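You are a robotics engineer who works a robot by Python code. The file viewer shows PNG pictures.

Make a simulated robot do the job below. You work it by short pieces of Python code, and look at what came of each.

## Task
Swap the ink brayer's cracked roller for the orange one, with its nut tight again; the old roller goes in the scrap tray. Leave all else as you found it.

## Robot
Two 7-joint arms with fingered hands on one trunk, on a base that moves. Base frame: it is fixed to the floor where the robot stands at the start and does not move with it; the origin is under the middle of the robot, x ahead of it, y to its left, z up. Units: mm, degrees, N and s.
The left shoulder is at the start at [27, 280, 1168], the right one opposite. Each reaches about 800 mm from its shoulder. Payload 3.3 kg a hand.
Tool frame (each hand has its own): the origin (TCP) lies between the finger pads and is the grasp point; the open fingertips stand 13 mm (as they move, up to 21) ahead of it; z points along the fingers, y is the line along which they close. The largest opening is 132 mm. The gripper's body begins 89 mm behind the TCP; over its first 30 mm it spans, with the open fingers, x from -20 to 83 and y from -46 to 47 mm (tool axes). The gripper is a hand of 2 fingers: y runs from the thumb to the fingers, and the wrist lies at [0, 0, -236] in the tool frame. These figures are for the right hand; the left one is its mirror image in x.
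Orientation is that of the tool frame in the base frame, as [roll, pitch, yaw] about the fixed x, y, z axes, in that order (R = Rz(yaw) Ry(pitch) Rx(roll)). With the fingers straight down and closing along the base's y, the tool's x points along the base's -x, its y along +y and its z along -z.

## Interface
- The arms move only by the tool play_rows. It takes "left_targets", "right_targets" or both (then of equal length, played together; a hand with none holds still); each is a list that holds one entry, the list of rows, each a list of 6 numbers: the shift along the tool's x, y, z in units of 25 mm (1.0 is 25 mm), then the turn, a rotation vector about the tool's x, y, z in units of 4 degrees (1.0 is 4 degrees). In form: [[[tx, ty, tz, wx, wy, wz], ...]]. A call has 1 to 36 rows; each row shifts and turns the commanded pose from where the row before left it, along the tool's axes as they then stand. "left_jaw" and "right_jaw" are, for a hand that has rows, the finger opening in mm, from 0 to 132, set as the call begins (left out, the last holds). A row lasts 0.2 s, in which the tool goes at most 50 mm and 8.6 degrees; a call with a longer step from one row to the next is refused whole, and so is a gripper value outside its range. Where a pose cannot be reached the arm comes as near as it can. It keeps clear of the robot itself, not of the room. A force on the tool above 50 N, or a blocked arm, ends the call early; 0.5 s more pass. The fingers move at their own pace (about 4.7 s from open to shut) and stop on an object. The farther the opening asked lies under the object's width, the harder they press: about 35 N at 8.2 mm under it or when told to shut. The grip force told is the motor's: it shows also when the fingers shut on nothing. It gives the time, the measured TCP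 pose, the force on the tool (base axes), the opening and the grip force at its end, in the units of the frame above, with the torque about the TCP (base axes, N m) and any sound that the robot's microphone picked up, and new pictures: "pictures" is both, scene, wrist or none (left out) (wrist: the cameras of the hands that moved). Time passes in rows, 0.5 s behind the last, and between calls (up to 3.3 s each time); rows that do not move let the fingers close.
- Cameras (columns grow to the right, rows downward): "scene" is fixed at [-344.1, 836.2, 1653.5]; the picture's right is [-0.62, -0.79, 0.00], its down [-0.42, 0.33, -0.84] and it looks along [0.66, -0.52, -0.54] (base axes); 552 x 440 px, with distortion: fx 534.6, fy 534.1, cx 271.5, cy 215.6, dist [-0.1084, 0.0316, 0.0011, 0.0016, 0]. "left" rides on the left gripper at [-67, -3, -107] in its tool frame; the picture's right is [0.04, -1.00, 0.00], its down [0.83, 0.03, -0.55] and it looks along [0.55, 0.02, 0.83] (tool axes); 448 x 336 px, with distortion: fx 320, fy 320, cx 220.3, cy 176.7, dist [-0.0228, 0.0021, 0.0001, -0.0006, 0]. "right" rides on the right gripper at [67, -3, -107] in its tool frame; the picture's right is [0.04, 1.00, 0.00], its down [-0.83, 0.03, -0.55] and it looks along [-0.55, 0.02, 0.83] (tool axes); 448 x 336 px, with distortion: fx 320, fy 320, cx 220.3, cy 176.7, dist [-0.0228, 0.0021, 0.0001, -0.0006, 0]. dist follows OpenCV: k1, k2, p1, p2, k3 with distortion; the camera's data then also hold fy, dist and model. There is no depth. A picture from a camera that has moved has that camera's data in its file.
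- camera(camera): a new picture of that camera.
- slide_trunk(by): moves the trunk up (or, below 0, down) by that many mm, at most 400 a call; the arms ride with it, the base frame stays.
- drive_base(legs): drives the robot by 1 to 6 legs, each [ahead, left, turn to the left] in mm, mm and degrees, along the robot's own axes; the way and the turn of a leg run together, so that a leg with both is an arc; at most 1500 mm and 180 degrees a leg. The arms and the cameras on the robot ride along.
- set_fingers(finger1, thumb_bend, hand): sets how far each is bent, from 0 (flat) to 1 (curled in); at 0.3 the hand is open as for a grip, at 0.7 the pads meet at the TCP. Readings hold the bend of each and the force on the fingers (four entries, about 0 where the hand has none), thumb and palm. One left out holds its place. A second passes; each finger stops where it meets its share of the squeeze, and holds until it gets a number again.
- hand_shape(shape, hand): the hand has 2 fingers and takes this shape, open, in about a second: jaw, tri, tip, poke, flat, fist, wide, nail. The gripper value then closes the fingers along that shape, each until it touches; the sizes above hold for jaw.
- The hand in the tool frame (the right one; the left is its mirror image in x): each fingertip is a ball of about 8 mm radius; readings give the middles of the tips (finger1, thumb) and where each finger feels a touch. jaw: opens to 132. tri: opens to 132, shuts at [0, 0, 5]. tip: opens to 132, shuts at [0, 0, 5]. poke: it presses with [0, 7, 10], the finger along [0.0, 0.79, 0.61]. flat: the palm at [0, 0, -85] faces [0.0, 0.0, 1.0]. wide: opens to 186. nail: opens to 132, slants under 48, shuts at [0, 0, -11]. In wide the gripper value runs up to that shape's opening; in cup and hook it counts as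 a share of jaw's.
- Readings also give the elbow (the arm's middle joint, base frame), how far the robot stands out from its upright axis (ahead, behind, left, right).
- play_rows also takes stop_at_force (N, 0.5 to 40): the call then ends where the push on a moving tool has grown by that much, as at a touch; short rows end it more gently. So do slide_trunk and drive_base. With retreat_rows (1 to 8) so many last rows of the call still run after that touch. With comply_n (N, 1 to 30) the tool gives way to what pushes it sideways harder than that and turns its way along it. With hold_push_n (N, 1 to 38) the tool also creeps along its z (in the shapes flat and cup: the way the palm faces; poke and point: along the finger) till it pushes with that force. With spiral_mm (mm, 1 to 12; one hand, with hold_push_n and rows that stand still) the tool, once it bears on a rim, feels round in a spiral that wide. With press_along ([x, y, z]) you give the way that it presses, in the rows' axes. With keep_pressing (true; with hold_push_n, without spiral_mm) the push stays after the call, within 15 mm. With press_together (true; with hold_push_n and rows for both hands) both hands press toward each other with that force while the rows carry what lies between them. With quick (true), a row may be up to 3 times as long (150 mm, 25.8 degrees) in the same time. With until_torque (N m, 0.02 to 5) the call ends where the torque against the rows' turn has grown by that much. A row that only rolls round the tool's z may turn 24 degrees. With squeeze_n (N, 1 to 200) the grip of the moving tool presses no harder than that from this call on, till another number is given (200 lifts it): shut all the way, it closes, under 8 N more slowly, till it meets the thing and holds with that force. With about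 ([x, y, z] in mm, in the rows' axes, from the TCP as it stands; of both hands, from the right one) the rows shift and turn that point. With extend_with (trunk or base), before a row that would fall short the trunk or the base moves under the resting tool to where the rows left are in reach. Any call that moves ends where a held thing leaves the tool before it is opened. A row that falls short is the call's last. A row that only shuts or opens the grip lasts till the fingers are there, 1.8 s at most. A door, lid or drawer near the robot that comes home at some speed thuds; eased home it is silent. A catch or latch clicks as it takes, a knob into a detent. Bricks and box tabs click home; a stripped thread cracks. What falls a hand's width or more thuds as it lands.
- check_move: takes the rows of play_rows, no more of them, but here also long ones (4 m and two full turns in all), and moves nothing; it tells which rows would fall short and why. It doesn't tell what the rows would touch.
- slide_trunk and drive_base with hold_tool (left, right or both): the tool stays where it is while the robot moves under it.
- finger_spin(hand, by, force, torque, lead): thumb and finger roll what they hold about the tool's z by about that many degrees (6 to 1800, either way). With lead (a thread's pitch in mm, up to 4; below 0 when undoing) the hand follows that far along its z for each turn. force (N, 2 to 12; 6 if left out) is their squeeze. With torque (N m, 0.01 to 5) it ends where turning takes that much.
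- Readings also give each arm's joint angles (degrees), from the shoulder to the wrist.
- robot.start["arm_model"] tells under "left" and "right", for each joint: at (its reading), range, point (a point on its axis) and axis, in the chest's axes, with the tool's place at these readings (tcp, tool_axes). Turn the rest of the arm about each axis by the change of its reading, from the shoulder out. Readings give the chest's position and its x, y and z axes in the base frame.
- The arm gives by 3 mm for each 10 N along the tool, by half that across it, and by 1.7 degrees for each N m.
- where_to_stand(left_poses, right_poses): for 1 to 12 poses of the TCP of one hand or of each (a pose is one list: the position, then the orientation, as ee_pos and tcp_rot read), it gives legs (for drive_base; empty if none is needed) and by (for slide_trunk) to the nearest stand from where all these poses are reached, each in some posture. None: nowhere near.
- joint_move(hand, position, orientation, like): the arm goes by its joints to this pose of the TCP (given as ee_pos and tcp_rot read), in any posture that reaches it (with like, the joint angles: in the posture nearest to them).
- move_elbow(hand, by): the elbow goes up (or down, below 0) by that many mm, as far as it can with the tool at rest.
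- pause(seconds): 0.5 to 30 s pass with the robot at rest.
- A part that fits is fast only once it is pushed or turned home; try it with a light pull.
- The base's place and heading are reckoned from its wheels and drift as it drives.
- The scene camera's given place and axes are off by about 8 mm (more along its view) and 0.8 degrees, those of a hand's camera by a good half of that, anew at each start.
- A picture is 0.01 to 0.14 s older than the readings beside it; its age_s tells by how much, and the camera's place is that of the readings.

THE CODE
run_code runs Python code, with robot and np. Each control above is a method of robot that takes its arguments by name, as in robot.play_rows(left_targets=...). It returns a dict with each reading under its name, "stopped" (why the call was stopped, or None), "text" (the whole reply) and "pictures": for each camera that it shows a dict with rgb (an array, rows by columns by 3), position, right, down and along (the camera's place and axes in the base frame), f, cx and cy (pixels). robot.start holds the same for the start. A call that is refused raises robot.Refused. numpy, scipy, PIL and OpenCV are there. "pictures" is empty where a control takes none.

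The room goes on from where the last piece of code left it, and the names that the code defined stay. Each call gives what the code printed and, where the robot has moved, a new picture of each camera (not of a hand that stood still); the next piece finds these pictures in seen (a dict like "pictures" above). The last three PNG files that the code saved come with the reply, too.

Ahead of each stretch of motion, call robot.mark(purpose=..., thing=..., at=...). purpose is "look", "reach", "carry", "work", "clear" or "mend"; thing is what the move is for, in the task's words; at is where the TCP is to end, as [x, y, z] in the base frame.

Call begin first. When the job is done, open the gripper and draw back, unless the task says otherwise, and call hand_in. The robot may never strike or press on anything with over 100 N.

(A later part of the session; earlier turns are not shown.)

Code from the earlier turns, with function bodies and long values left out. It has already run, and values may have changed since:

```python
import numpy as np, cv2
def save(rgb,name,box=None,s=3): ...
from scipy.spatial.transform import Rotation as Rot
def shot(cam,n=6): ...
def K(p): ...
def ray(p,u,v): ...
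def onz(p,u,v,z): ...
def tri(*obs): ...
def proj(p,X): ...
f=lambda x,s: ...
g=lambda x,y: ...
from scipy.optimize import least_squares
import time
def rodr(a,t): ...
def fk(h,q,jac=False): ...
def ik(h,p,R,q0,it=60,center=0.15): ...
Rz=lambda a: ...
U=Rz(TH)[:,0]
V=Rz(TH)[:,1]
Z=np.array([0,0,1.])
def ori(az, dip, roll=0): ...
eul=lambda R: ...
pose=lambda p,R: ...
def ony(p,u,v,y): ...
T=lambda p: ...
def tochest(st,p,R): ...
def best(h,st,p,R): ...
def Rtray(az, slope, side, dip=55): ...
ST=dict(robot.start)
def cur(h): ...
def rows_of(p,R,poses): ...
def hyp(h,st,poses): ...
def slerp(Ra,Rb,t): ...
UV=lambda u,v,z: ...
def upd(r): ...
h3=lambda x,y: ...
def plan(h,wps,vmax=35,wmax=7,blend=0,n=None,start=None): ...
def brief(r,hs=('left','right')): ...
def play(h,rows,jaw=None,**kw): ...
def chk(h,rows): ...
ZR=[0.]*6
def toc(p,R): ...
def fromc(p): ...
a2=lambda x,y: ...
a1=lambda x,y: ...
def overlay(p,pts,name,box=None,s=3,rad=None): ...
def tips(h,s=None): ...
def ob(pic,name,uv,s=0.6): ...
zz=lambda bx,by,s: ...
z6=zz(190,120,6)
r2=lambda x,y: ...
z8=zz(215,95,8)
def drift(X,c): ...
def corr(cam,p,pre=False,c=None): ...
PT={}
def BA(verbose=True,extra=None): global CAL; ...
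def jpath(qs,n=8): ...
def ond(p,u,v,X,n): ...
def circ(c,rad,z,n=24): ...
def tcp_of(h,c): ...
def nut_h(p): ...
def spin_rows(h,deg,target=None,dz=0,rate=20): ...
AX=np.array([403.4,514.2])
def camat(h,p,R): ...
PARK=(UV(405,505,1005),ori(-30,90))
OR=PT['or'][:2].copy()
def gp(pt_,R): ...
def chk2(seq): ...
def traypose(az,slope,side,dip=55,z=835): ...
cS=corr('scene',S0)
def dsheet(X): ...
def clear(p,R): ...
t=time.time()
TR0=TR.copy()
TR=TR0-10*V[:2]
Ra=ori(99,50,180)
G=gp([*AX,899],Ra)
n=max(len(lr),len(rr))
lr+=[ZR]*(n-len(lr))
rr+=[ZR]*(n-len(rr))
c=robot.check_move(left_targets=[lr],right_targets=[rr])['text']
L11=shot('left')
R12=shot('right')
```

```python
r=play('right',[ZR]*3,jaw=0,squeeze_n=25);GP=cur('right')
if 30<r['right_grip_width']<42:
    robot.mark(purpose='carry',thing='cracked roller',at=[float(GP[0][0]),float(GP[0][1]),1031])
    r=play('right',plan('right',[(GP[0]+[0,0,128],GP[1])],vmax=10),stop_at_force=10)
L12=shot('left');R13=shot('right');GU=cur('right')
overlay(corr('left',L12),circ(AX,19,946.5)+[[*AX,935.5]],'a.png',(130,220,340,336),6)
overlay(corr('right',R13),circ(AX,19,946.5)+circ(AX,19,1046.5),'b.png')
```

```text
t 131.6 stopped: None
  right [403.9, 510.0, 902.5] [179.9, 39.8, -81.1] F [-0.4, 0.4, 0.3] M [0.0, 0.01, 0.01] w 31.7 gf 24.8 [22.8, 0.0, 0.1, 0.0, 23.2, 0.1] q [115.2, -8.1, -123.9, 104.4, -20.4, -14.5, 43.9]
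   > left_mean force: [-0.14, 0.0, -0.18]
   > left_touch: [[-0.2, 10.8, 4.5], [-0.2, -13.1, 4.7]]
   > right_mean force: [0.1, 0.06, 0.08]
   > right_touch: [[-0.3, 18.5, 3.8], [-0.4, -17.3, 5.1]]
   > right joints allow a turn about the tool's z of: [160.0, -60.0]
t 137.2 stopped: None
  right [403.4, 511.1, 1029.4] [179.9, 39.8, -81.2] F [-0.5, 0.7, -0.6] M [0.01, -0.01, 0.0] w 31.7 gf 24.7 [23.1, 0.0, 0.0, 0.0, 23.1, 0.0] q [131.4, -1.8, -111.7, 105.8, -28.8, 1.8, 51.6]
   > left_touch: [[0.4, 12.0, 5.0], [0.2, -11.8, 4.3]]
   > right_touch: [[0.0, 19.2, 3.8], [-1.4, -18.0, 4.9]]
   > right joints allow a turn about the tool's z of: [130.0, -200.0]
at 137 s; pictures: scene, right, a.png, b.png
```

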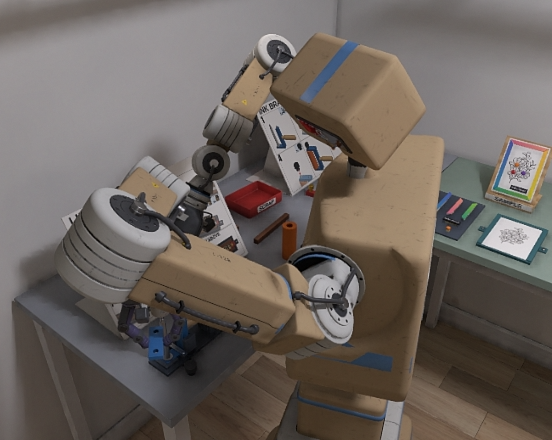

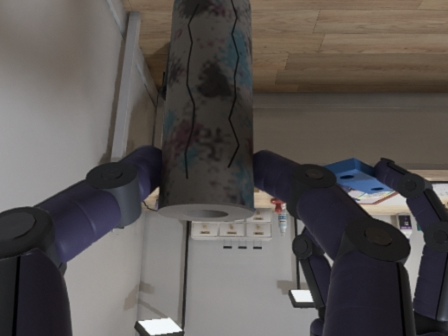

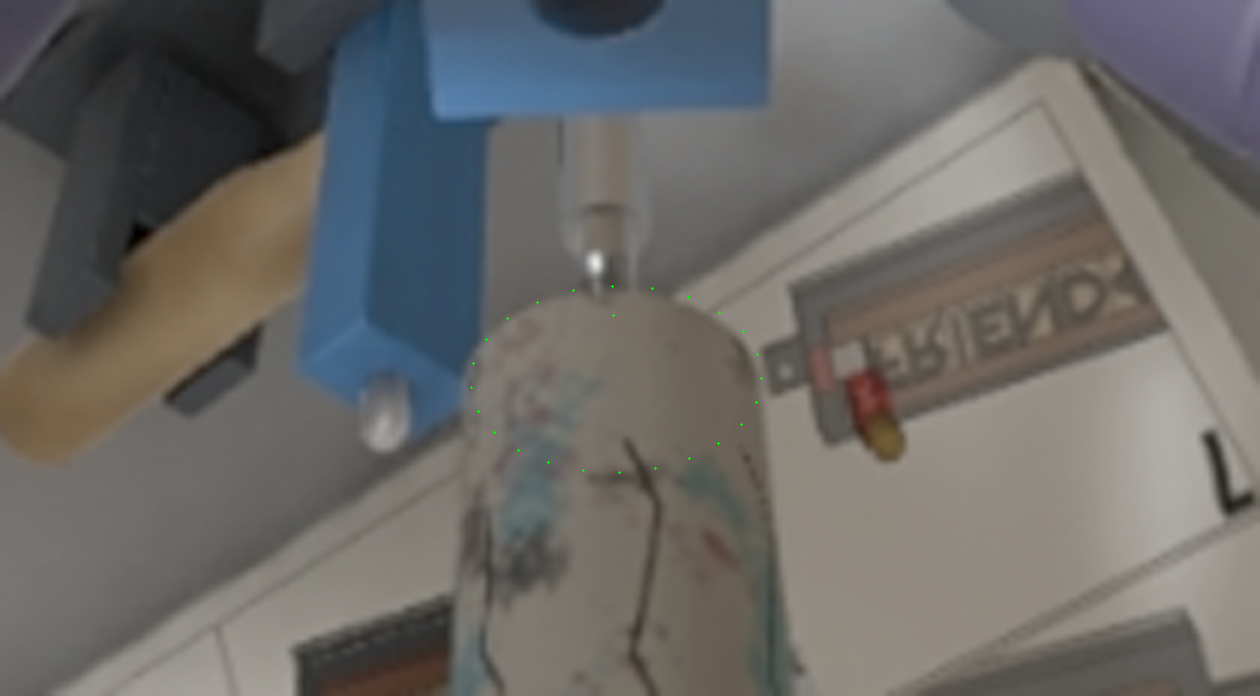

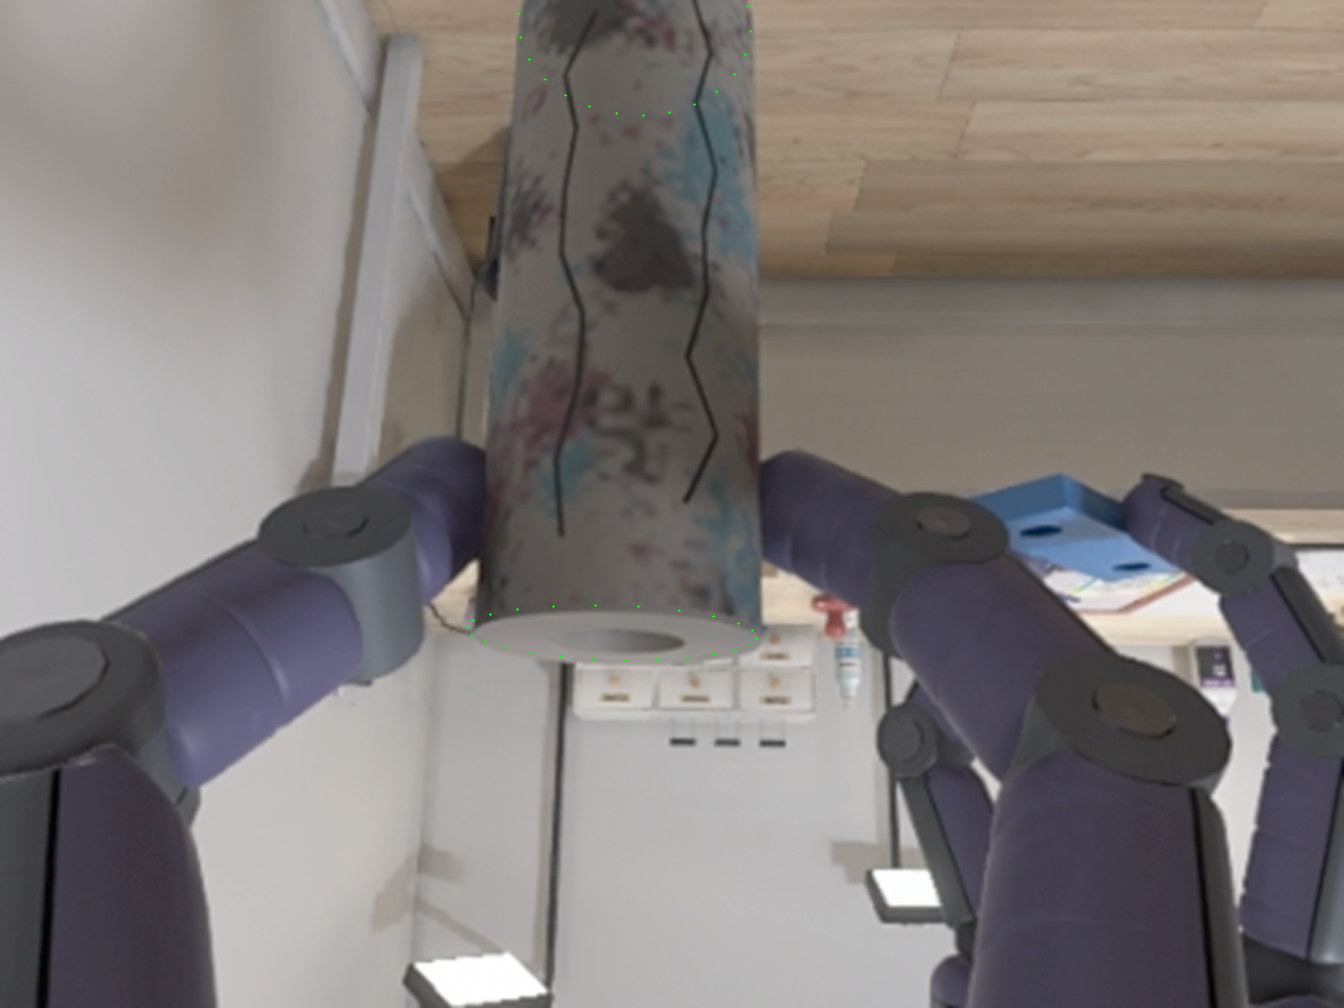

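```python
def follow(h,rows):
    p,R=cur(h);out=[]
    for w in rows:
        p=p+R@np.array(w[:3])*25;R=R@Rot.from_rotvec(np.radians(np.array(w[3:])*4)).as_matrix();out.append((p,R))
    return out
dtool=GU[1].T@(-Z)
pt,Rt=traypose(-50,8,13,50);back=pt+[-15,0,70]
rows=plan('right',[(UV(520,330,1036),slerp(Ra,Rt,.08)),(UV(600,20,1010),slerp(Ra,Rt,.5)),(back,Rt)],vmax=35,wmax=6,blend=35)
ok=True
for p,R in follow('right',rows):
    bt=p+R@([0,0,5]+81*dtool);cl=clear(p,R)+[round(dsheet(bt)-19)];print(T(p),p[2].round(),T(bt),bt[2].round(),cl);ok&=min(cl)>25
c=robot.check_move(right_targets=[rows+rows_of(back,Rt,[(pt,Rt),(pt-[0,0,12],Rt)])])['text'];print(len(rows),c)
if ok and c.startswith('every'):
    robot.mark(purpose='carry',thing='cracked roller to the scrap tray',at=[float(x) for x in pt])
    r=play('right',rows)
    R14=shot('right');S4=shot('scene');ST14=dict(ST)
    tp=[PT['t%d'%i] for i in (1,2,3,4)]+[PT['bs']]
    overlay(corr('right',R14),tp,'a.png');overlay(corr('scene',S4),tp+tips('right'),'b.png',(180,110,340,270),6)
```

```text
[510. 396.] 1030.0 [510. 398.] 945.0 [252, 239, 211, 205, 173, 151]
[513. 373.] 1032.0 [515. 372.] 947.0 [253, 239, 210, 204, 170, 148]
[520. 339.] 1034.0 [523. 334.] 949.0 [253, 238, 208, 202, 165, 141]
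[527. 305.] 1033.0 [532. 296.] 949.0 [252, 235, 203, 198, 158, 133]
[535. 272.] 1031.0 [542. 257.] 948.0 [249, 230, 198, 193, 150, 123]
[544. 238.] 1028.0 [552. 219.] 946.0 [246, 225, 191, 187, 140, 113]
[552. 205.] 1026.0 [563. 180.] 945.0 [243, 220, 185, 182, 131, 103]
[561. 171.] 1023.0 [573. 142.] 944.0 [239, 214, 178, 176, 122, 93]
[570. 138.] 1020.0 [584. 104.] 943.0 [235, 209, 171, 171, 113, 83]
[578. 105.] 1017.0 [594.  66.] 943.0 [231, 203, 164, 165, 103, 73]
[587.  71.] 1014.0 [605.  28.] 943.0 [226, 197, 157, 161, 93, 63]
[598.  39.] 1009.0 [618.  -9.] 942.0 [219, 188, 147, 159, 82, 54]
[612.   8.] 1001.0 [635. -44.] 938.0 [206, 174, 132, 155, 65, 59]
[630. -19.] 989.0 [655. -76.] 931.0 [189, 157, 114, 148, 49, 75]
[649. -44.] 976.0 [ 677. -106.] 924.0 [169, 137, 96, 141, 42, 100]
[669. -69.] 962.0 [ 699. -135.] 918.0 [148, 119, 80, 135, 50, 129]
[688. -95.] 949.0 [ 721. -163.] 911.0 [128, 101, 69, 133, 68, 161]
[ 708. -120.] 936.0 [ 743. -191.] 905.0 [107, 86, 63, 134, 93, 193]
[ 727. -145.] 922.0 [ 764. -218.] 899.0 [87, 75, 65, 138, 122, 225]
[ 740. -162.] 913.0 [ 779. -236.] 895.0 [75, 70, 71, 143, 142, 246]
[ 747. -170.] 909.0 [ 786. -244.] 893.0 [69, 69, 75, 146, 152, 257]
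21 every row is in reach
right fingertips at the last pose, as now bent (base frame): [[768.0, -13.0, 817.0], [803.0, 15.0, 828.0]]
t 142.5 stopped: None
  right [769.1, 1.4, 908.0] [-162.8, -40.4, -63.1] F [-0.7, -1.0, -0.7] M [-0.01, 0.02, -0.02] w 31.7 gf 25.0 [23.4, 0.0, 0.0, 0.0, 23.0, 0.1] q [122.6, 33.1, -147.8, 115.0, -79.2, -18.4, -15.5]
   > left_touch: [[0.2, 12.1, 5.4], [0.0, -12.4, 3.8]]
   > right_touch: [[0.9, 19.1, 3.5], [-0.5, -18.2, 4.5]]
   > right joints allow a turn about the tool's z of: [190.0, -150.0]
at 143 s; pictures: scene, right, a.png, b.png
```

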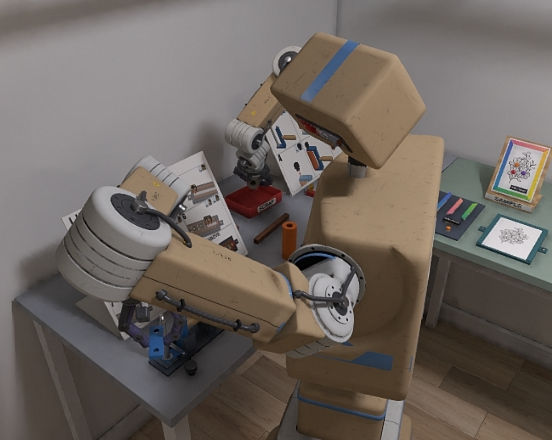

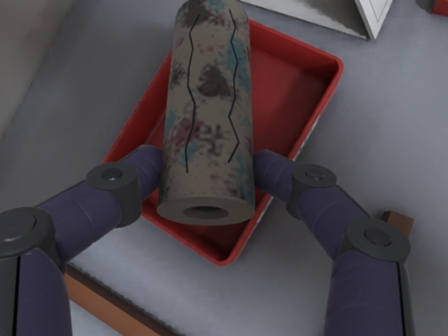

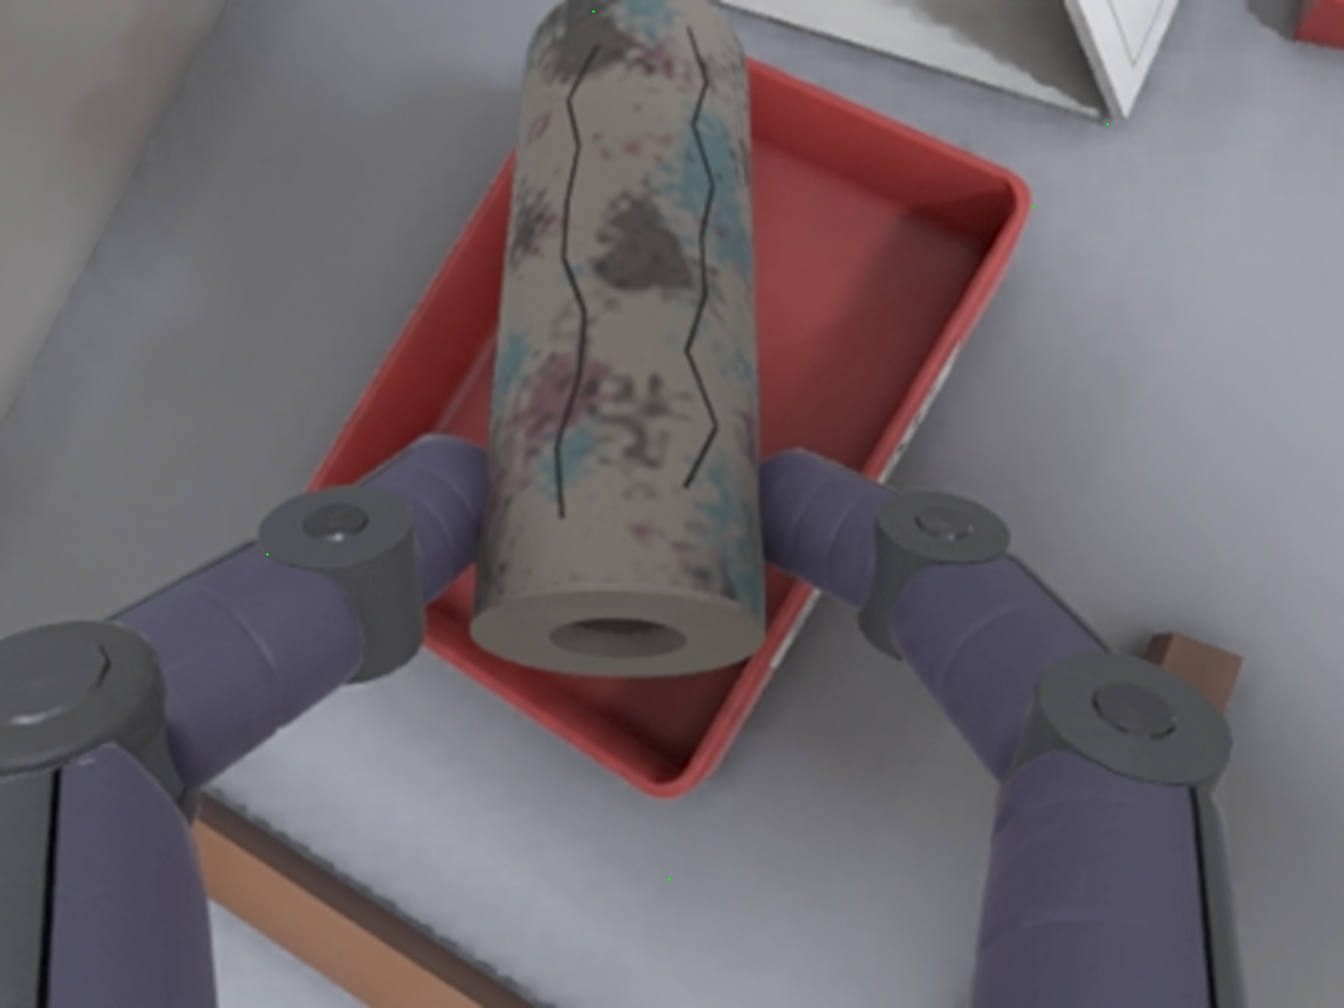

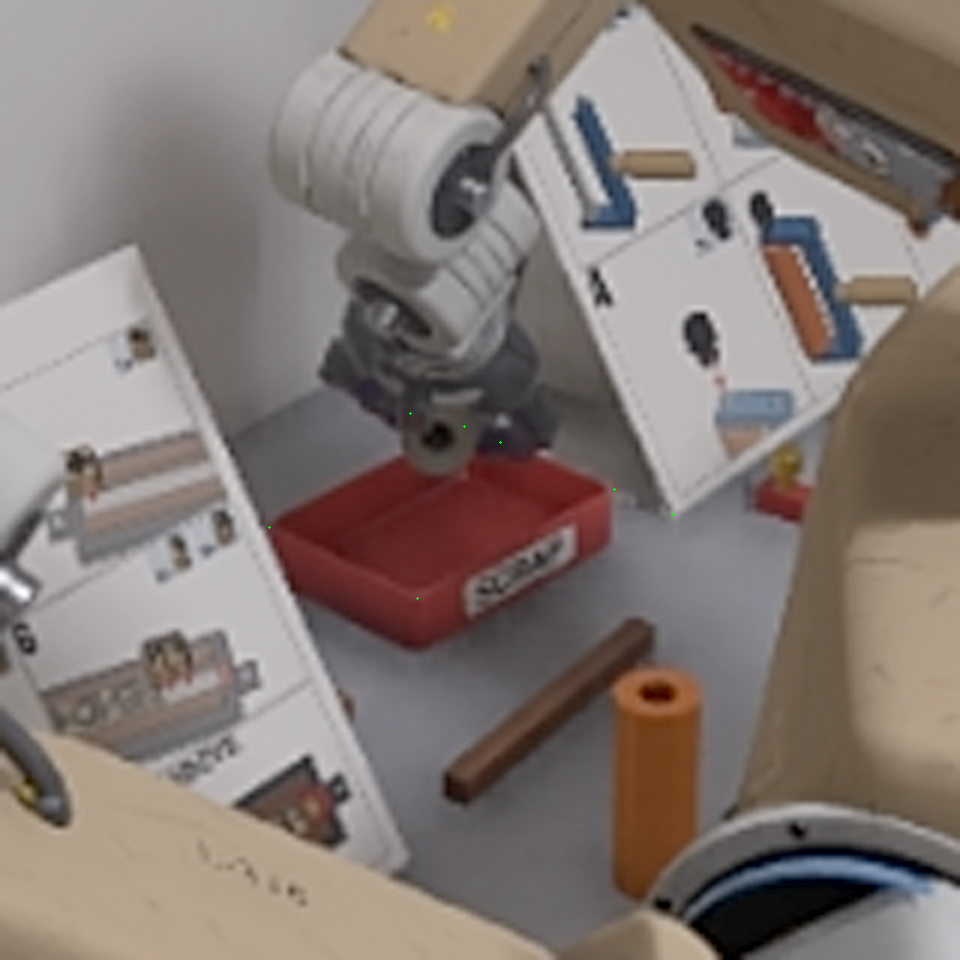

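```python
c=corr('right',R14)
print(tri((c,*h3(1022,185)),(cS,*z8(535,765))),tri((c,*h3(665,792)),(cS,*z8(277,920))),tri((c,*h3(1122,119)),(cS,*z8(617,808))))
for z in (830,835,840):
    print(z,[T(onz(c,*h3(*xy),z)).tolist() for xy in [(1030,185),(665,800),(425,645),(308,485),(513,152),(752,57),(865,480)]])
print([T(onz(c,*h3(*xy),803)).tolist() for xy in [(755,138),(975,240),(440,425),(495,335),(575,700),(680,765)]])
dt2=rodr(np.array([0,1.,0]),np.radians(-7)*np.sign(dtool[0]))@dtool;print(dtool,dt2)
for p,R in [cur('right'),(pt,Rt)]:
    for s in (-19,81):
        x=p+R@([0,0,5]+s*dt2);print(T(x),x[2].round())
    for o in [(0,32,5),(0,-32,5),(0,50,-15),(0,-50,-15),(-22,46,-89),(-37,20,-100)]:
        x=p+R@np.array(o);print('   ',o,T(x),x[2].round())
```

```text
(array([765.3, -97.5, 841. ]), [0.1, 0.1]) (array([744.9,  42.9, 833.6]), [0.2, 0.2]) (array([ 762.6, -139.5,  808.5]), [1.4, 1.4])
830 [[723.0, -274.0], [735.0, -124.0], [797.0, -128.0], [841.0, -147.0], [834.0, -239.0], [792.0, -281.0], [727.0, -202.0]]
835 [[722.0, -271.0], [734.0, -125.0], [795.0, -129.0], [838.0, -148.0], [831.0, -237.0], [790.0, -278.0], [727.0, -201.0]]
840 [[722.0, -268.0], [734.0, -126.0], [793.0, -130.0], [835.0, -148.0], [828.0, -235.0], [788.0, -275.0], [726.0, -200.0]]
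[[791.0, -276.0], [730.0, -271.0], [833.0, -175.0], [830.0, -202.0], [768.0, -129.0], [738.0, -127.0]]
[ 0.6401097  -0.00134091  0.76828235] [ 0.54170835 -0.00134091  0.84056544]
[ 743. -158.] 909.0
[ 790. -243.] 883.0
    (0, 32, 5) [ 724. -188.] 897.0
    (0, -32, 5) [ 780. -161.] 912.0
    (0, 50, -15) [ 699. -184.] 908.0
    (0, -50, -15) [ 787. -143.] 930.0
    (-22, 46, -89) [ 666. -127.] 948.0
    (-37, 20, -100) [ 682. -100.] 952.0
[ 755. -160.] 840.0
[ 801. -245.] 814.0
    (0, 32, 5) [ 735. -190.] 828.0
    (0, -32, 5) [ 792. -163.] 842.0
    (0, 50, -15) [ 711. -187.] 838.0
    (0, -50, -15) [ 799. -145.] 861.0
    (-22, 46, -89) [ 678. -129.] 879.0
    (-37, 20, -100) [ 694. -102.] 883.0
at 143 s; pictures: none, as the robot has not moved
```

```python
Rt2=Rtray(-50,7,5,50);p2=UV(758,-180,0);p2=p2-5*Rt2[:,2];p2[2]=0
far=p2+Rt2@([0,0,5]+81*dt2);p2[2]=803+18.4-far[2];print(p2,T(far),clear(p2,Rt2))
for o in [(0,30,5),(0,-30,5),(0,47,-12),(0,55,-45)]:
    x=p2+Rt2@np.array(o);print('   ',o,T(x),x[2].round())
rows=plan('right',[(p2+[0,0,12],Rt2)],vmax=18,wmax=3)
cc=robot.check_move(right_targets=[rows+rows_of(p2+[0,0,12],Rt2,[(p2-[0,0,8],Rt2)])])['text'];print(cc)
q,e_,m,pts=ik('right',*toc(p2,Rt2),ST['right_joint angles']);print(q.round(),[round(dsheet(fromc(x))) for x in pts])
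if cc.startswith('every') and min(clear(p2,Rt2))>12:
    r=play('right',rows)
    p,R=cur('right')
    if r['stopped'] is None:
        r=play('right',rows_of(p,R,[(p-[0,0,2.5*i],R) for i in range(1,9)]),stop_at_force=2)
    R15=shot('right');S5=shot('scene')
    overlay(R15,[],'a.png');overlay(S5,[],'b.png',(180,110,340,270),6)
```

```text
[776.65626123  -2.44041871 844.86671233] [ 795. -250.] [20, 47, 75, 139, 174]
    (0, 30, 5) [ 731. -193.] 839.0
    (0, -30, 5) [ 785. -167.] 844.0
    (0, 47, -12) [ 710. -191.] 850.0
    (0, 55, -45) [ 691. -175.] 873.0
every row is in reach
right fingertips at the last pose, as now bent (base frame): [[760.0, -19.0, 831.0], [795.0, 11.0, 836.0]]
[ 106.   32. -141.   99.  -81.  -21.  -26.] [455, 446, 391, 258, 92, 80, 87]
t 143.9 stopped: None
  right [776.4, -0.5, 858.1] [-172.9, -42.7, -55.4] F [-0.3, 0.2, -0.6] M [0.02, 0.0, -0.01] w 31.7 gf 24.8 [23.3, 0.0, 0.0, 0.0, 23.1, 0.0] q [111.9, 29.6, -147.8, 102.7, -76.4, -16.9, -24.2]
   > left_touch: [[0.2, 11.8, 5.4], [-0.5, -11.9, 3.7]]
   > right_touch: [[0.9, 19.0, 3.9], [-1.2, -17.5, 5.3]]
   > right joints allow a turn about the tool's z of: [200.0, -140.0]
t 145.7 stopped: stopped in row 6 (right hand): the force on the tool changed by as much as was asked; the commanded pose now lies on the row's line, as far along as the tool got
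  right [775.6, 0.0, 846.8] [-173.0, -42.5, -55.4] F [0.7, -0.4, -2.3] M [0.0, 0.04, 0.01] w 32.2 gf 25.2 [24.0, 0.0, 0.0, 0.0, 23.6, 0.1] q [110.1, 29.4, -147.7, 101.7, -75.8, -17.8, -23.9]
   > left_touch: [[0.2, 11.8, 5.1], [0.1, -12.3, 4.4]]
   > right_touch: [[-0.3, 18.6, 4.1], [-0.9, -17.6, 4.9]]
   > right joints allow a turn about the tool's z of: [200.0, -140.0]
   > stopped in row 6 (right hand): the force on the tool changed by as much as was asked; the commanded pose now lies on the row's line, as far along as the tool got
at 146 s; pictures: scene, right, a.png, b.png
```

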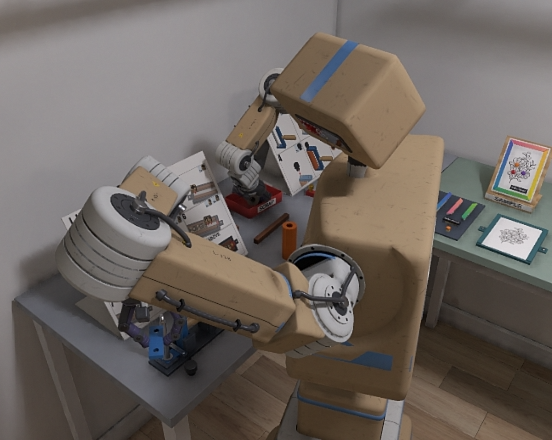

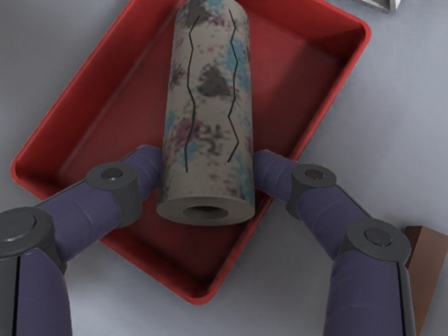

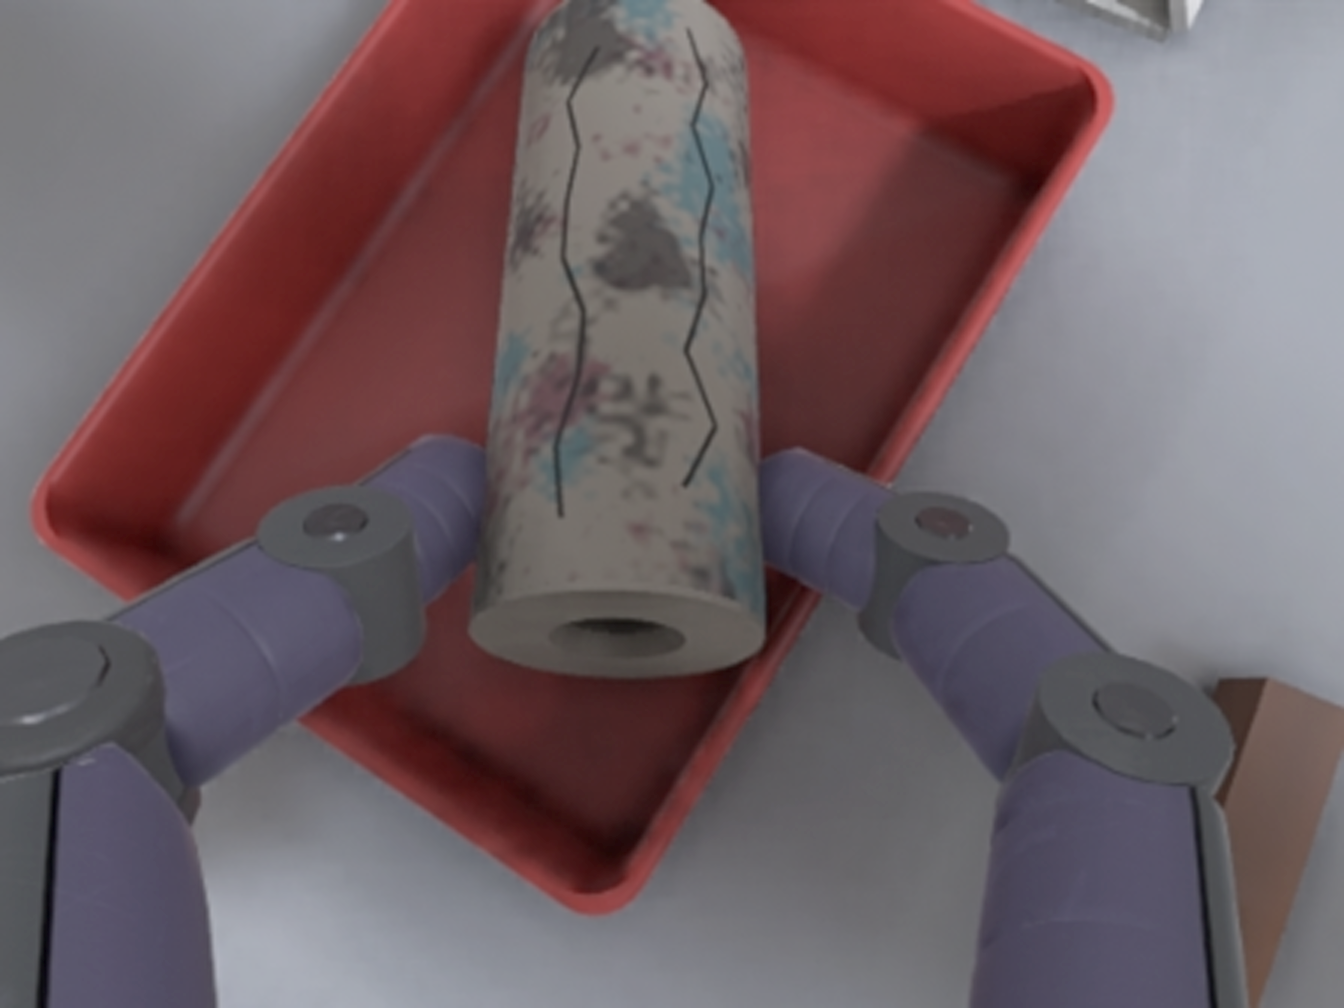

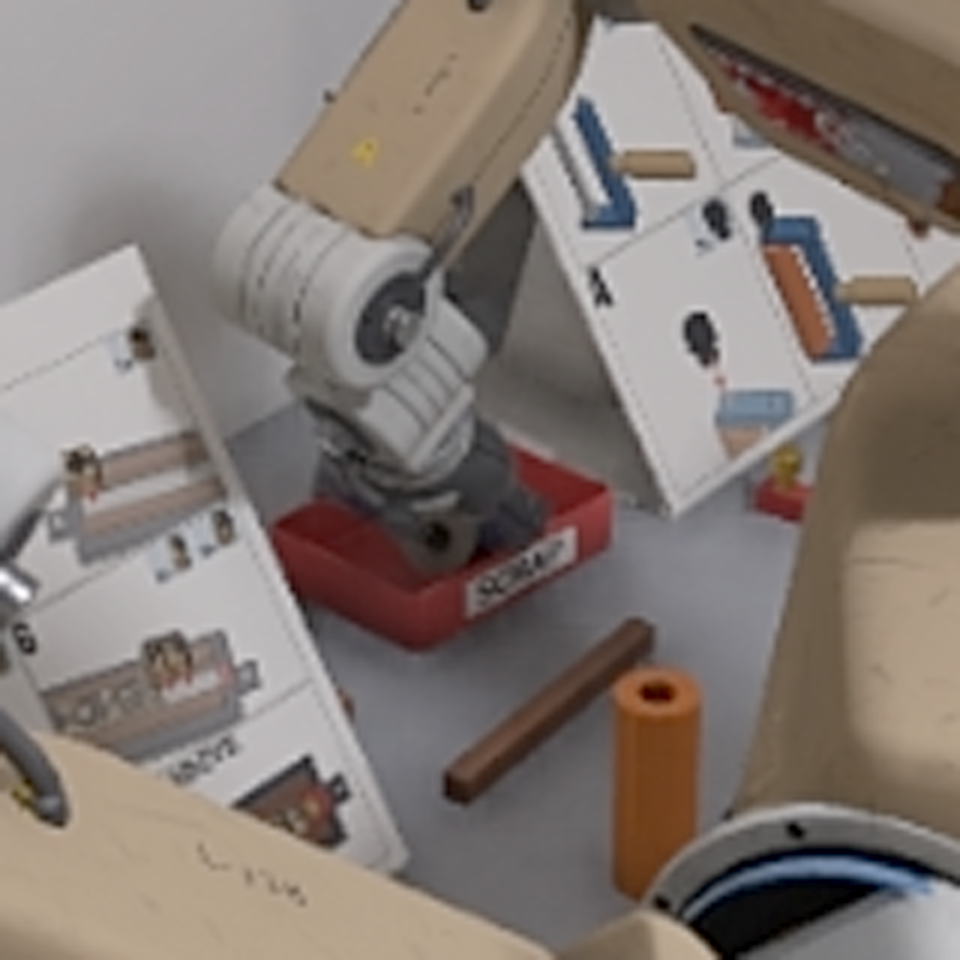

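```python
p,R=cur('right')
robot.mark(purpose='clear',thing='cracked roller in the scrap tray',at=[float(x) for x in p+[-15,0,70]])
r=play('right',rows_of(p,R,[(p+3*U,R)])+[ZR],jaw=52)
R16=shot('right',2);overlay(R16,[],'a.png',None,2)
Ro=ori(135,60,180);Ri=ori(100,60,180);OR=PT['or'][:2].copy()
GO=gp([*OR,880],Ro);pre=GO[0]-ori(135,0)[:,2]*15+[0,0,42]
p,R=cur('right')
rows=plan('right',[(p+[-12,-5,65],R),(UV(650,-130,960),slerp(R,Ro,.45)),(pre,Ro)],vmax=30,wmax=6,blend=20)
for a,b in follow('right',rows):print(T(a),a[2].round(),clear(a,b))
cc=robot.check_move(right_targets=[rows+rows_of(pre,Ro,[GO,gp([*OR,950],Ro),gp([*AX,1028],Ri),gp([*AX,899],Ri)])])['text'];print(cc)
```

```text
t 146.5 stopped: None
  right [779.2, -0.6, 847.3] [-172.9, -42.9, -55.4] F [0.8, 0.5, 0.0] M [-0.05, -0.01, -0.02] w 46.3 gf 0.1 [1.2, 0.0, 0.0, 0.0, 0.0, 0.0] q [109.9, 29.2, -147.7, 100.8, -75.6, -17.7, -24.5]
   > left_touch: [[-0.3, 12.6, 4.9], [0.8, -12.3, 3.5]]
   > right_touch: [[-5.3, 36.7, 5.1], -]
   > right joints allow a turn about the tool's z of: [200.0, -140.0]
[ 757. -176.] 857.0 [24, 47, 73, 138, 171]
[ 754. -177.] 875.0 [34, 52, 72, 138, 166]
[ 746. -176.] 902.0 [53, 62, 74, 141, 159]
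[ 729. -169.] 920.0 [77, 78, 79, 148, 146]
[ 713. -161.] 929.0 [96, 92, 86, 154, 135]
[ 696. -153.] 937.0 [114, 107, 95, 161, 126]
[ 680. -145.] 945.0 [132, 122, 104, 167, 119]
[ 664. -137.] 953.0 [148, 135, 114, 174, 114]
[ 648. -128.] 957.0 [161, 147, 123, 178, 110]
[ 632. -119.] 954.0 [169, 154, 129, 180, 107]
[ 617. -110.] 950.0 [174, 160, 133, 181, 104]
[ 603. -101.] 945.0 [178, 164, 137, 181, 102]
[588. -92.] 940.0 [182, 168, 140, 180, 102]
[573. -83.] 936.0 [185, 171, 143, 179, 103]
[558. -74.] 931.0 [187, 174, 145, 176, 106]
[548. -68.] 928.0 [188, 175, 146, 174, 108]
[543. -65.] 926.0 [189, 175, 147, 173, 110]
every row is in reach
right fingertips at the last pose, as now bent (base frame): [[367.0, 508.0, 901.0], [438.0, 520.0, 901.0]]
at 147 s; pictures: scene, right, a.png
```

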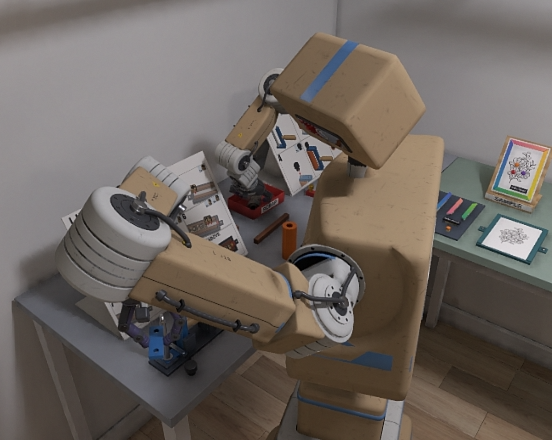

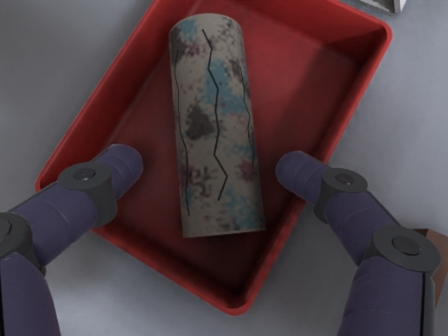

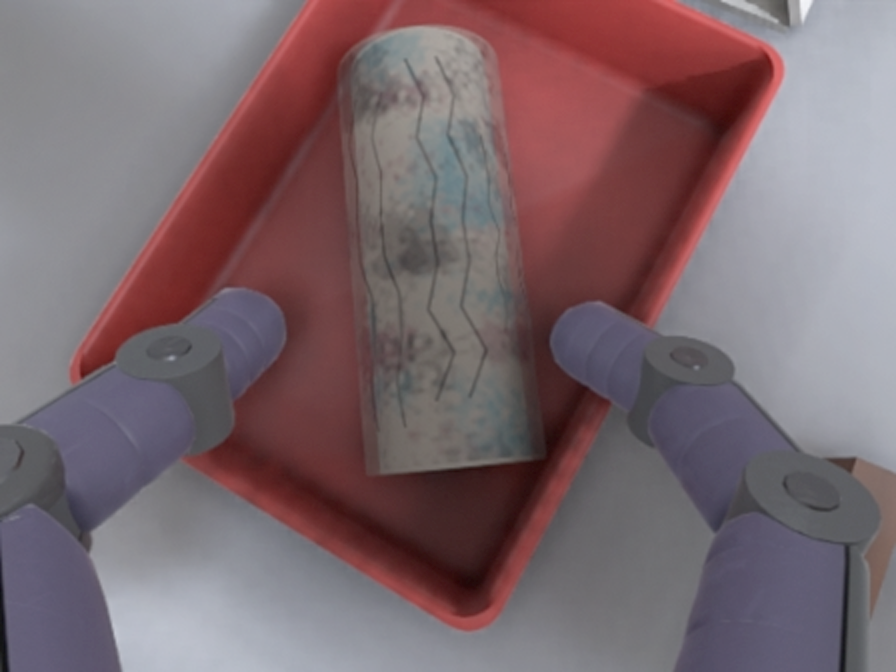

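```python
robot.mark(purpose='reach',thing='orange roller',at=[float(x) for x in GO[0]])
r=play('right',rows)
R17=shot('right');S6=shot('scene');ST17=dict(ST)
overlay(corr('right',R17),circ(OR,19,899.5)+circ(OR,19,799.5),'a.png',(100,0,330,200),5);overlay(corr('scene',S6),circ(OR,19,899.5,12)+tips('right'),'b.png',(200,140,340,280),7)
```

```text
t 151.0 stopped: None
  right [544.2, 59.5, 925.6] [179.7, 30.4, -45.2] F [0.3, -1.2, 1.0] M [-0.01, 0.01, 0.0] w 51.9 gf 0.1 [0.0, 0.0, 0.1, 0.0, 0.0, 0.0] q [136.6, 84.2, -129.3, 127.0, -75.1, 32.4, -55.4]
   > left_touch: [[0.0, 12.6, 4.8], [0.1, -12.2, 4.1]]
   > right joints allow a turn about the tool's z of: [220.0, -110.0]
at 151 s; pictures: scene, right, a.png, b.png
```

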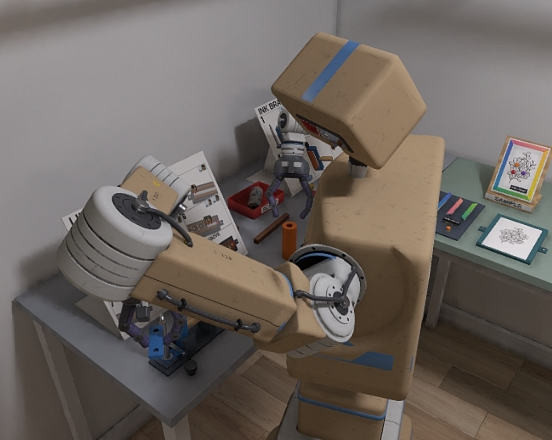

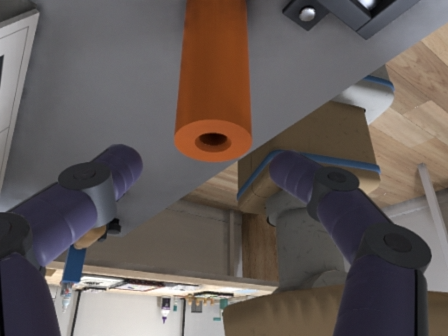

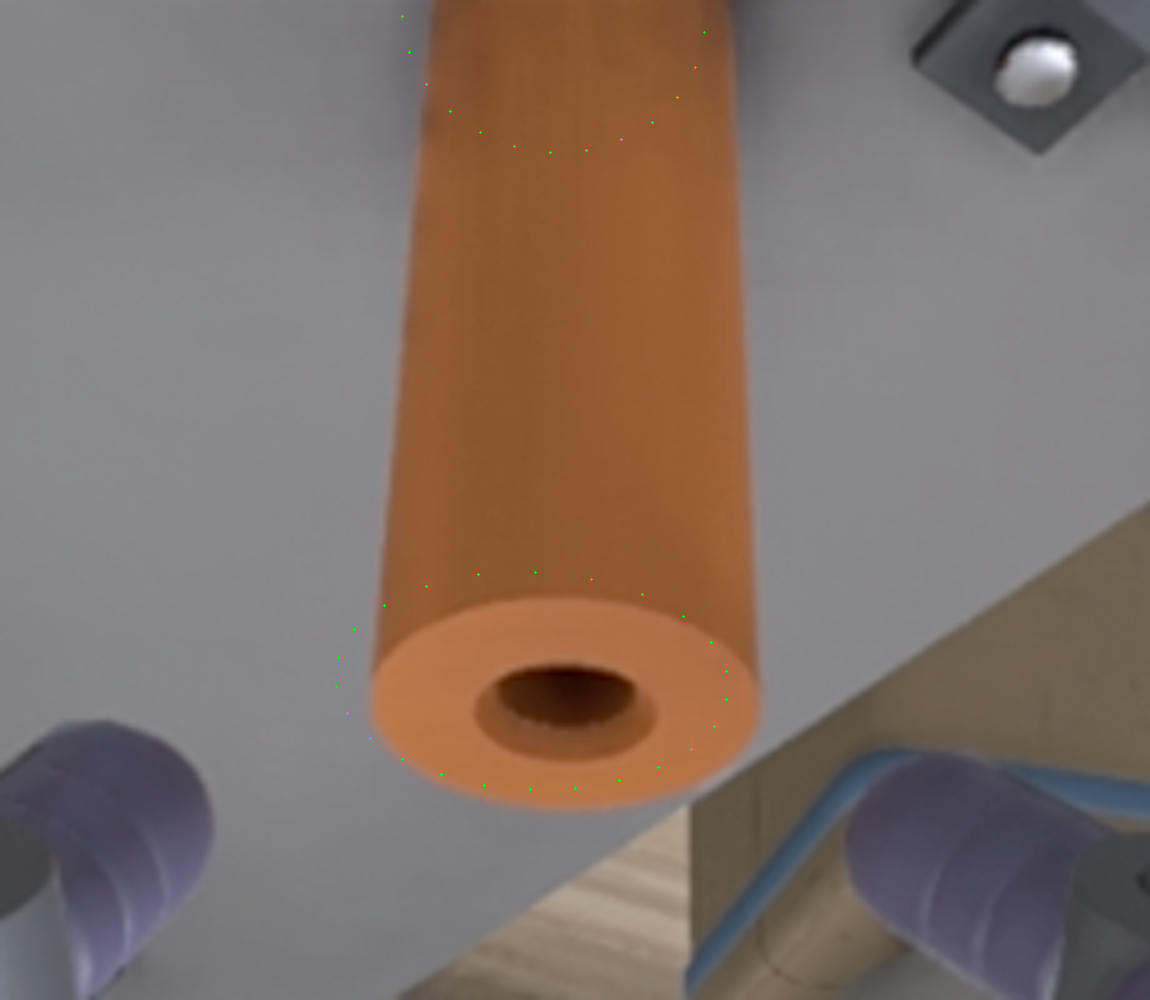

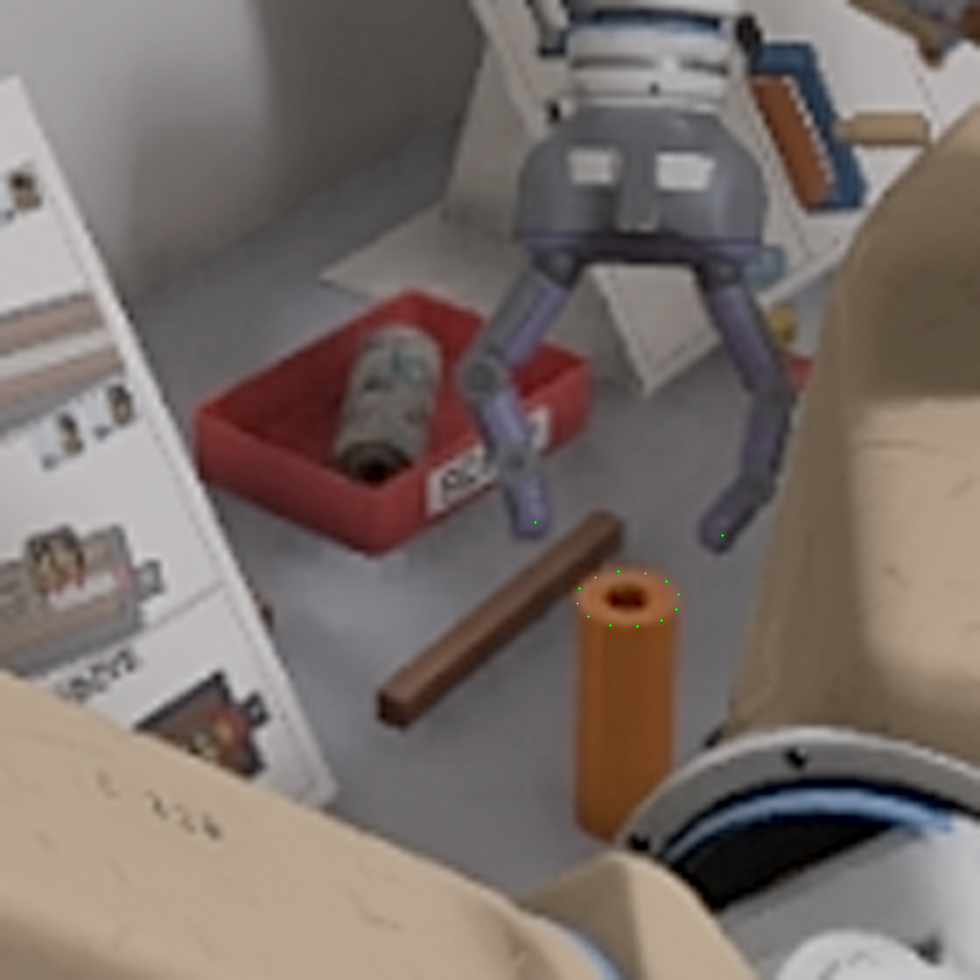

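```python
o5=zz(100,0,5);c=corr('right',R17)
def fitcirc(c,uvs,x0,rad=19,z=None):
    def res(x):
        zz_=x[2] if z is None else z
        return [np.linalg.norm(onz(c,*uv,zz_)[:2]-x[:2])-rad for uv in uvs]+[1e-3*(x[2]-x0[2])]
    return least_squares(res,x0).x
uvs=[o5(371,698),o5(761,711),o5(566,597),o5(566,813)]
print(fitcirc(c,uvs,[*OR,900]),fitcirc(c,uvs,[*OR,900],z=900),tri((c,*o5(566,716)),(cS,*z6(597,630))))
ORn=fitcirc(c,uvs,[*OR,900],z=900.3)[:2]
GO=gp([*ORn,881],Ro)
r=play('right',plan('right',[GO],vmax=15),jaw=54)
R18=shot('right');S7=shot('scene');print(GO[0])
overlay(corr('right',R18),circ(ORn,19,900.3)+circ(ORn,19,800)+tips('right'),'a.png',(80,0,340,230),5);overlay(corr('scene',S7),tips('right'),'b.png',(250,190,330,270),10)
```

```text
[528.49774223  69.12382097 902.07869372] [526.16276261  71.35817893 900.        ] (array([529.2,  70.9, 901.6]), [1.7, 1.7])
t 152.3 stopped: None
  right [527.2, 68.2, 887.4] [-180.0, 30.2, -44.8] F [1.4, -0.7, 0.0] M [-0.03, -0.02, 0.0] w 53.6 gf 0.1 [0.0, 0.1, 0.0, 0.0, 0.0, 0.0] q [123.4, 84.3, -125.7, 130.3, -67.4, 24.3, -53.9]
   > left_touch: [[0.0, 11.5, 4.9], [0.1, -11.5, 5.0]]
   > right joints allow a turn about the tool's z of: [220.0, -110.0]
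[528.26762029  69.26782773 885.33012702]
at 152 s; pictures: scene, right, a.png, b.png
```

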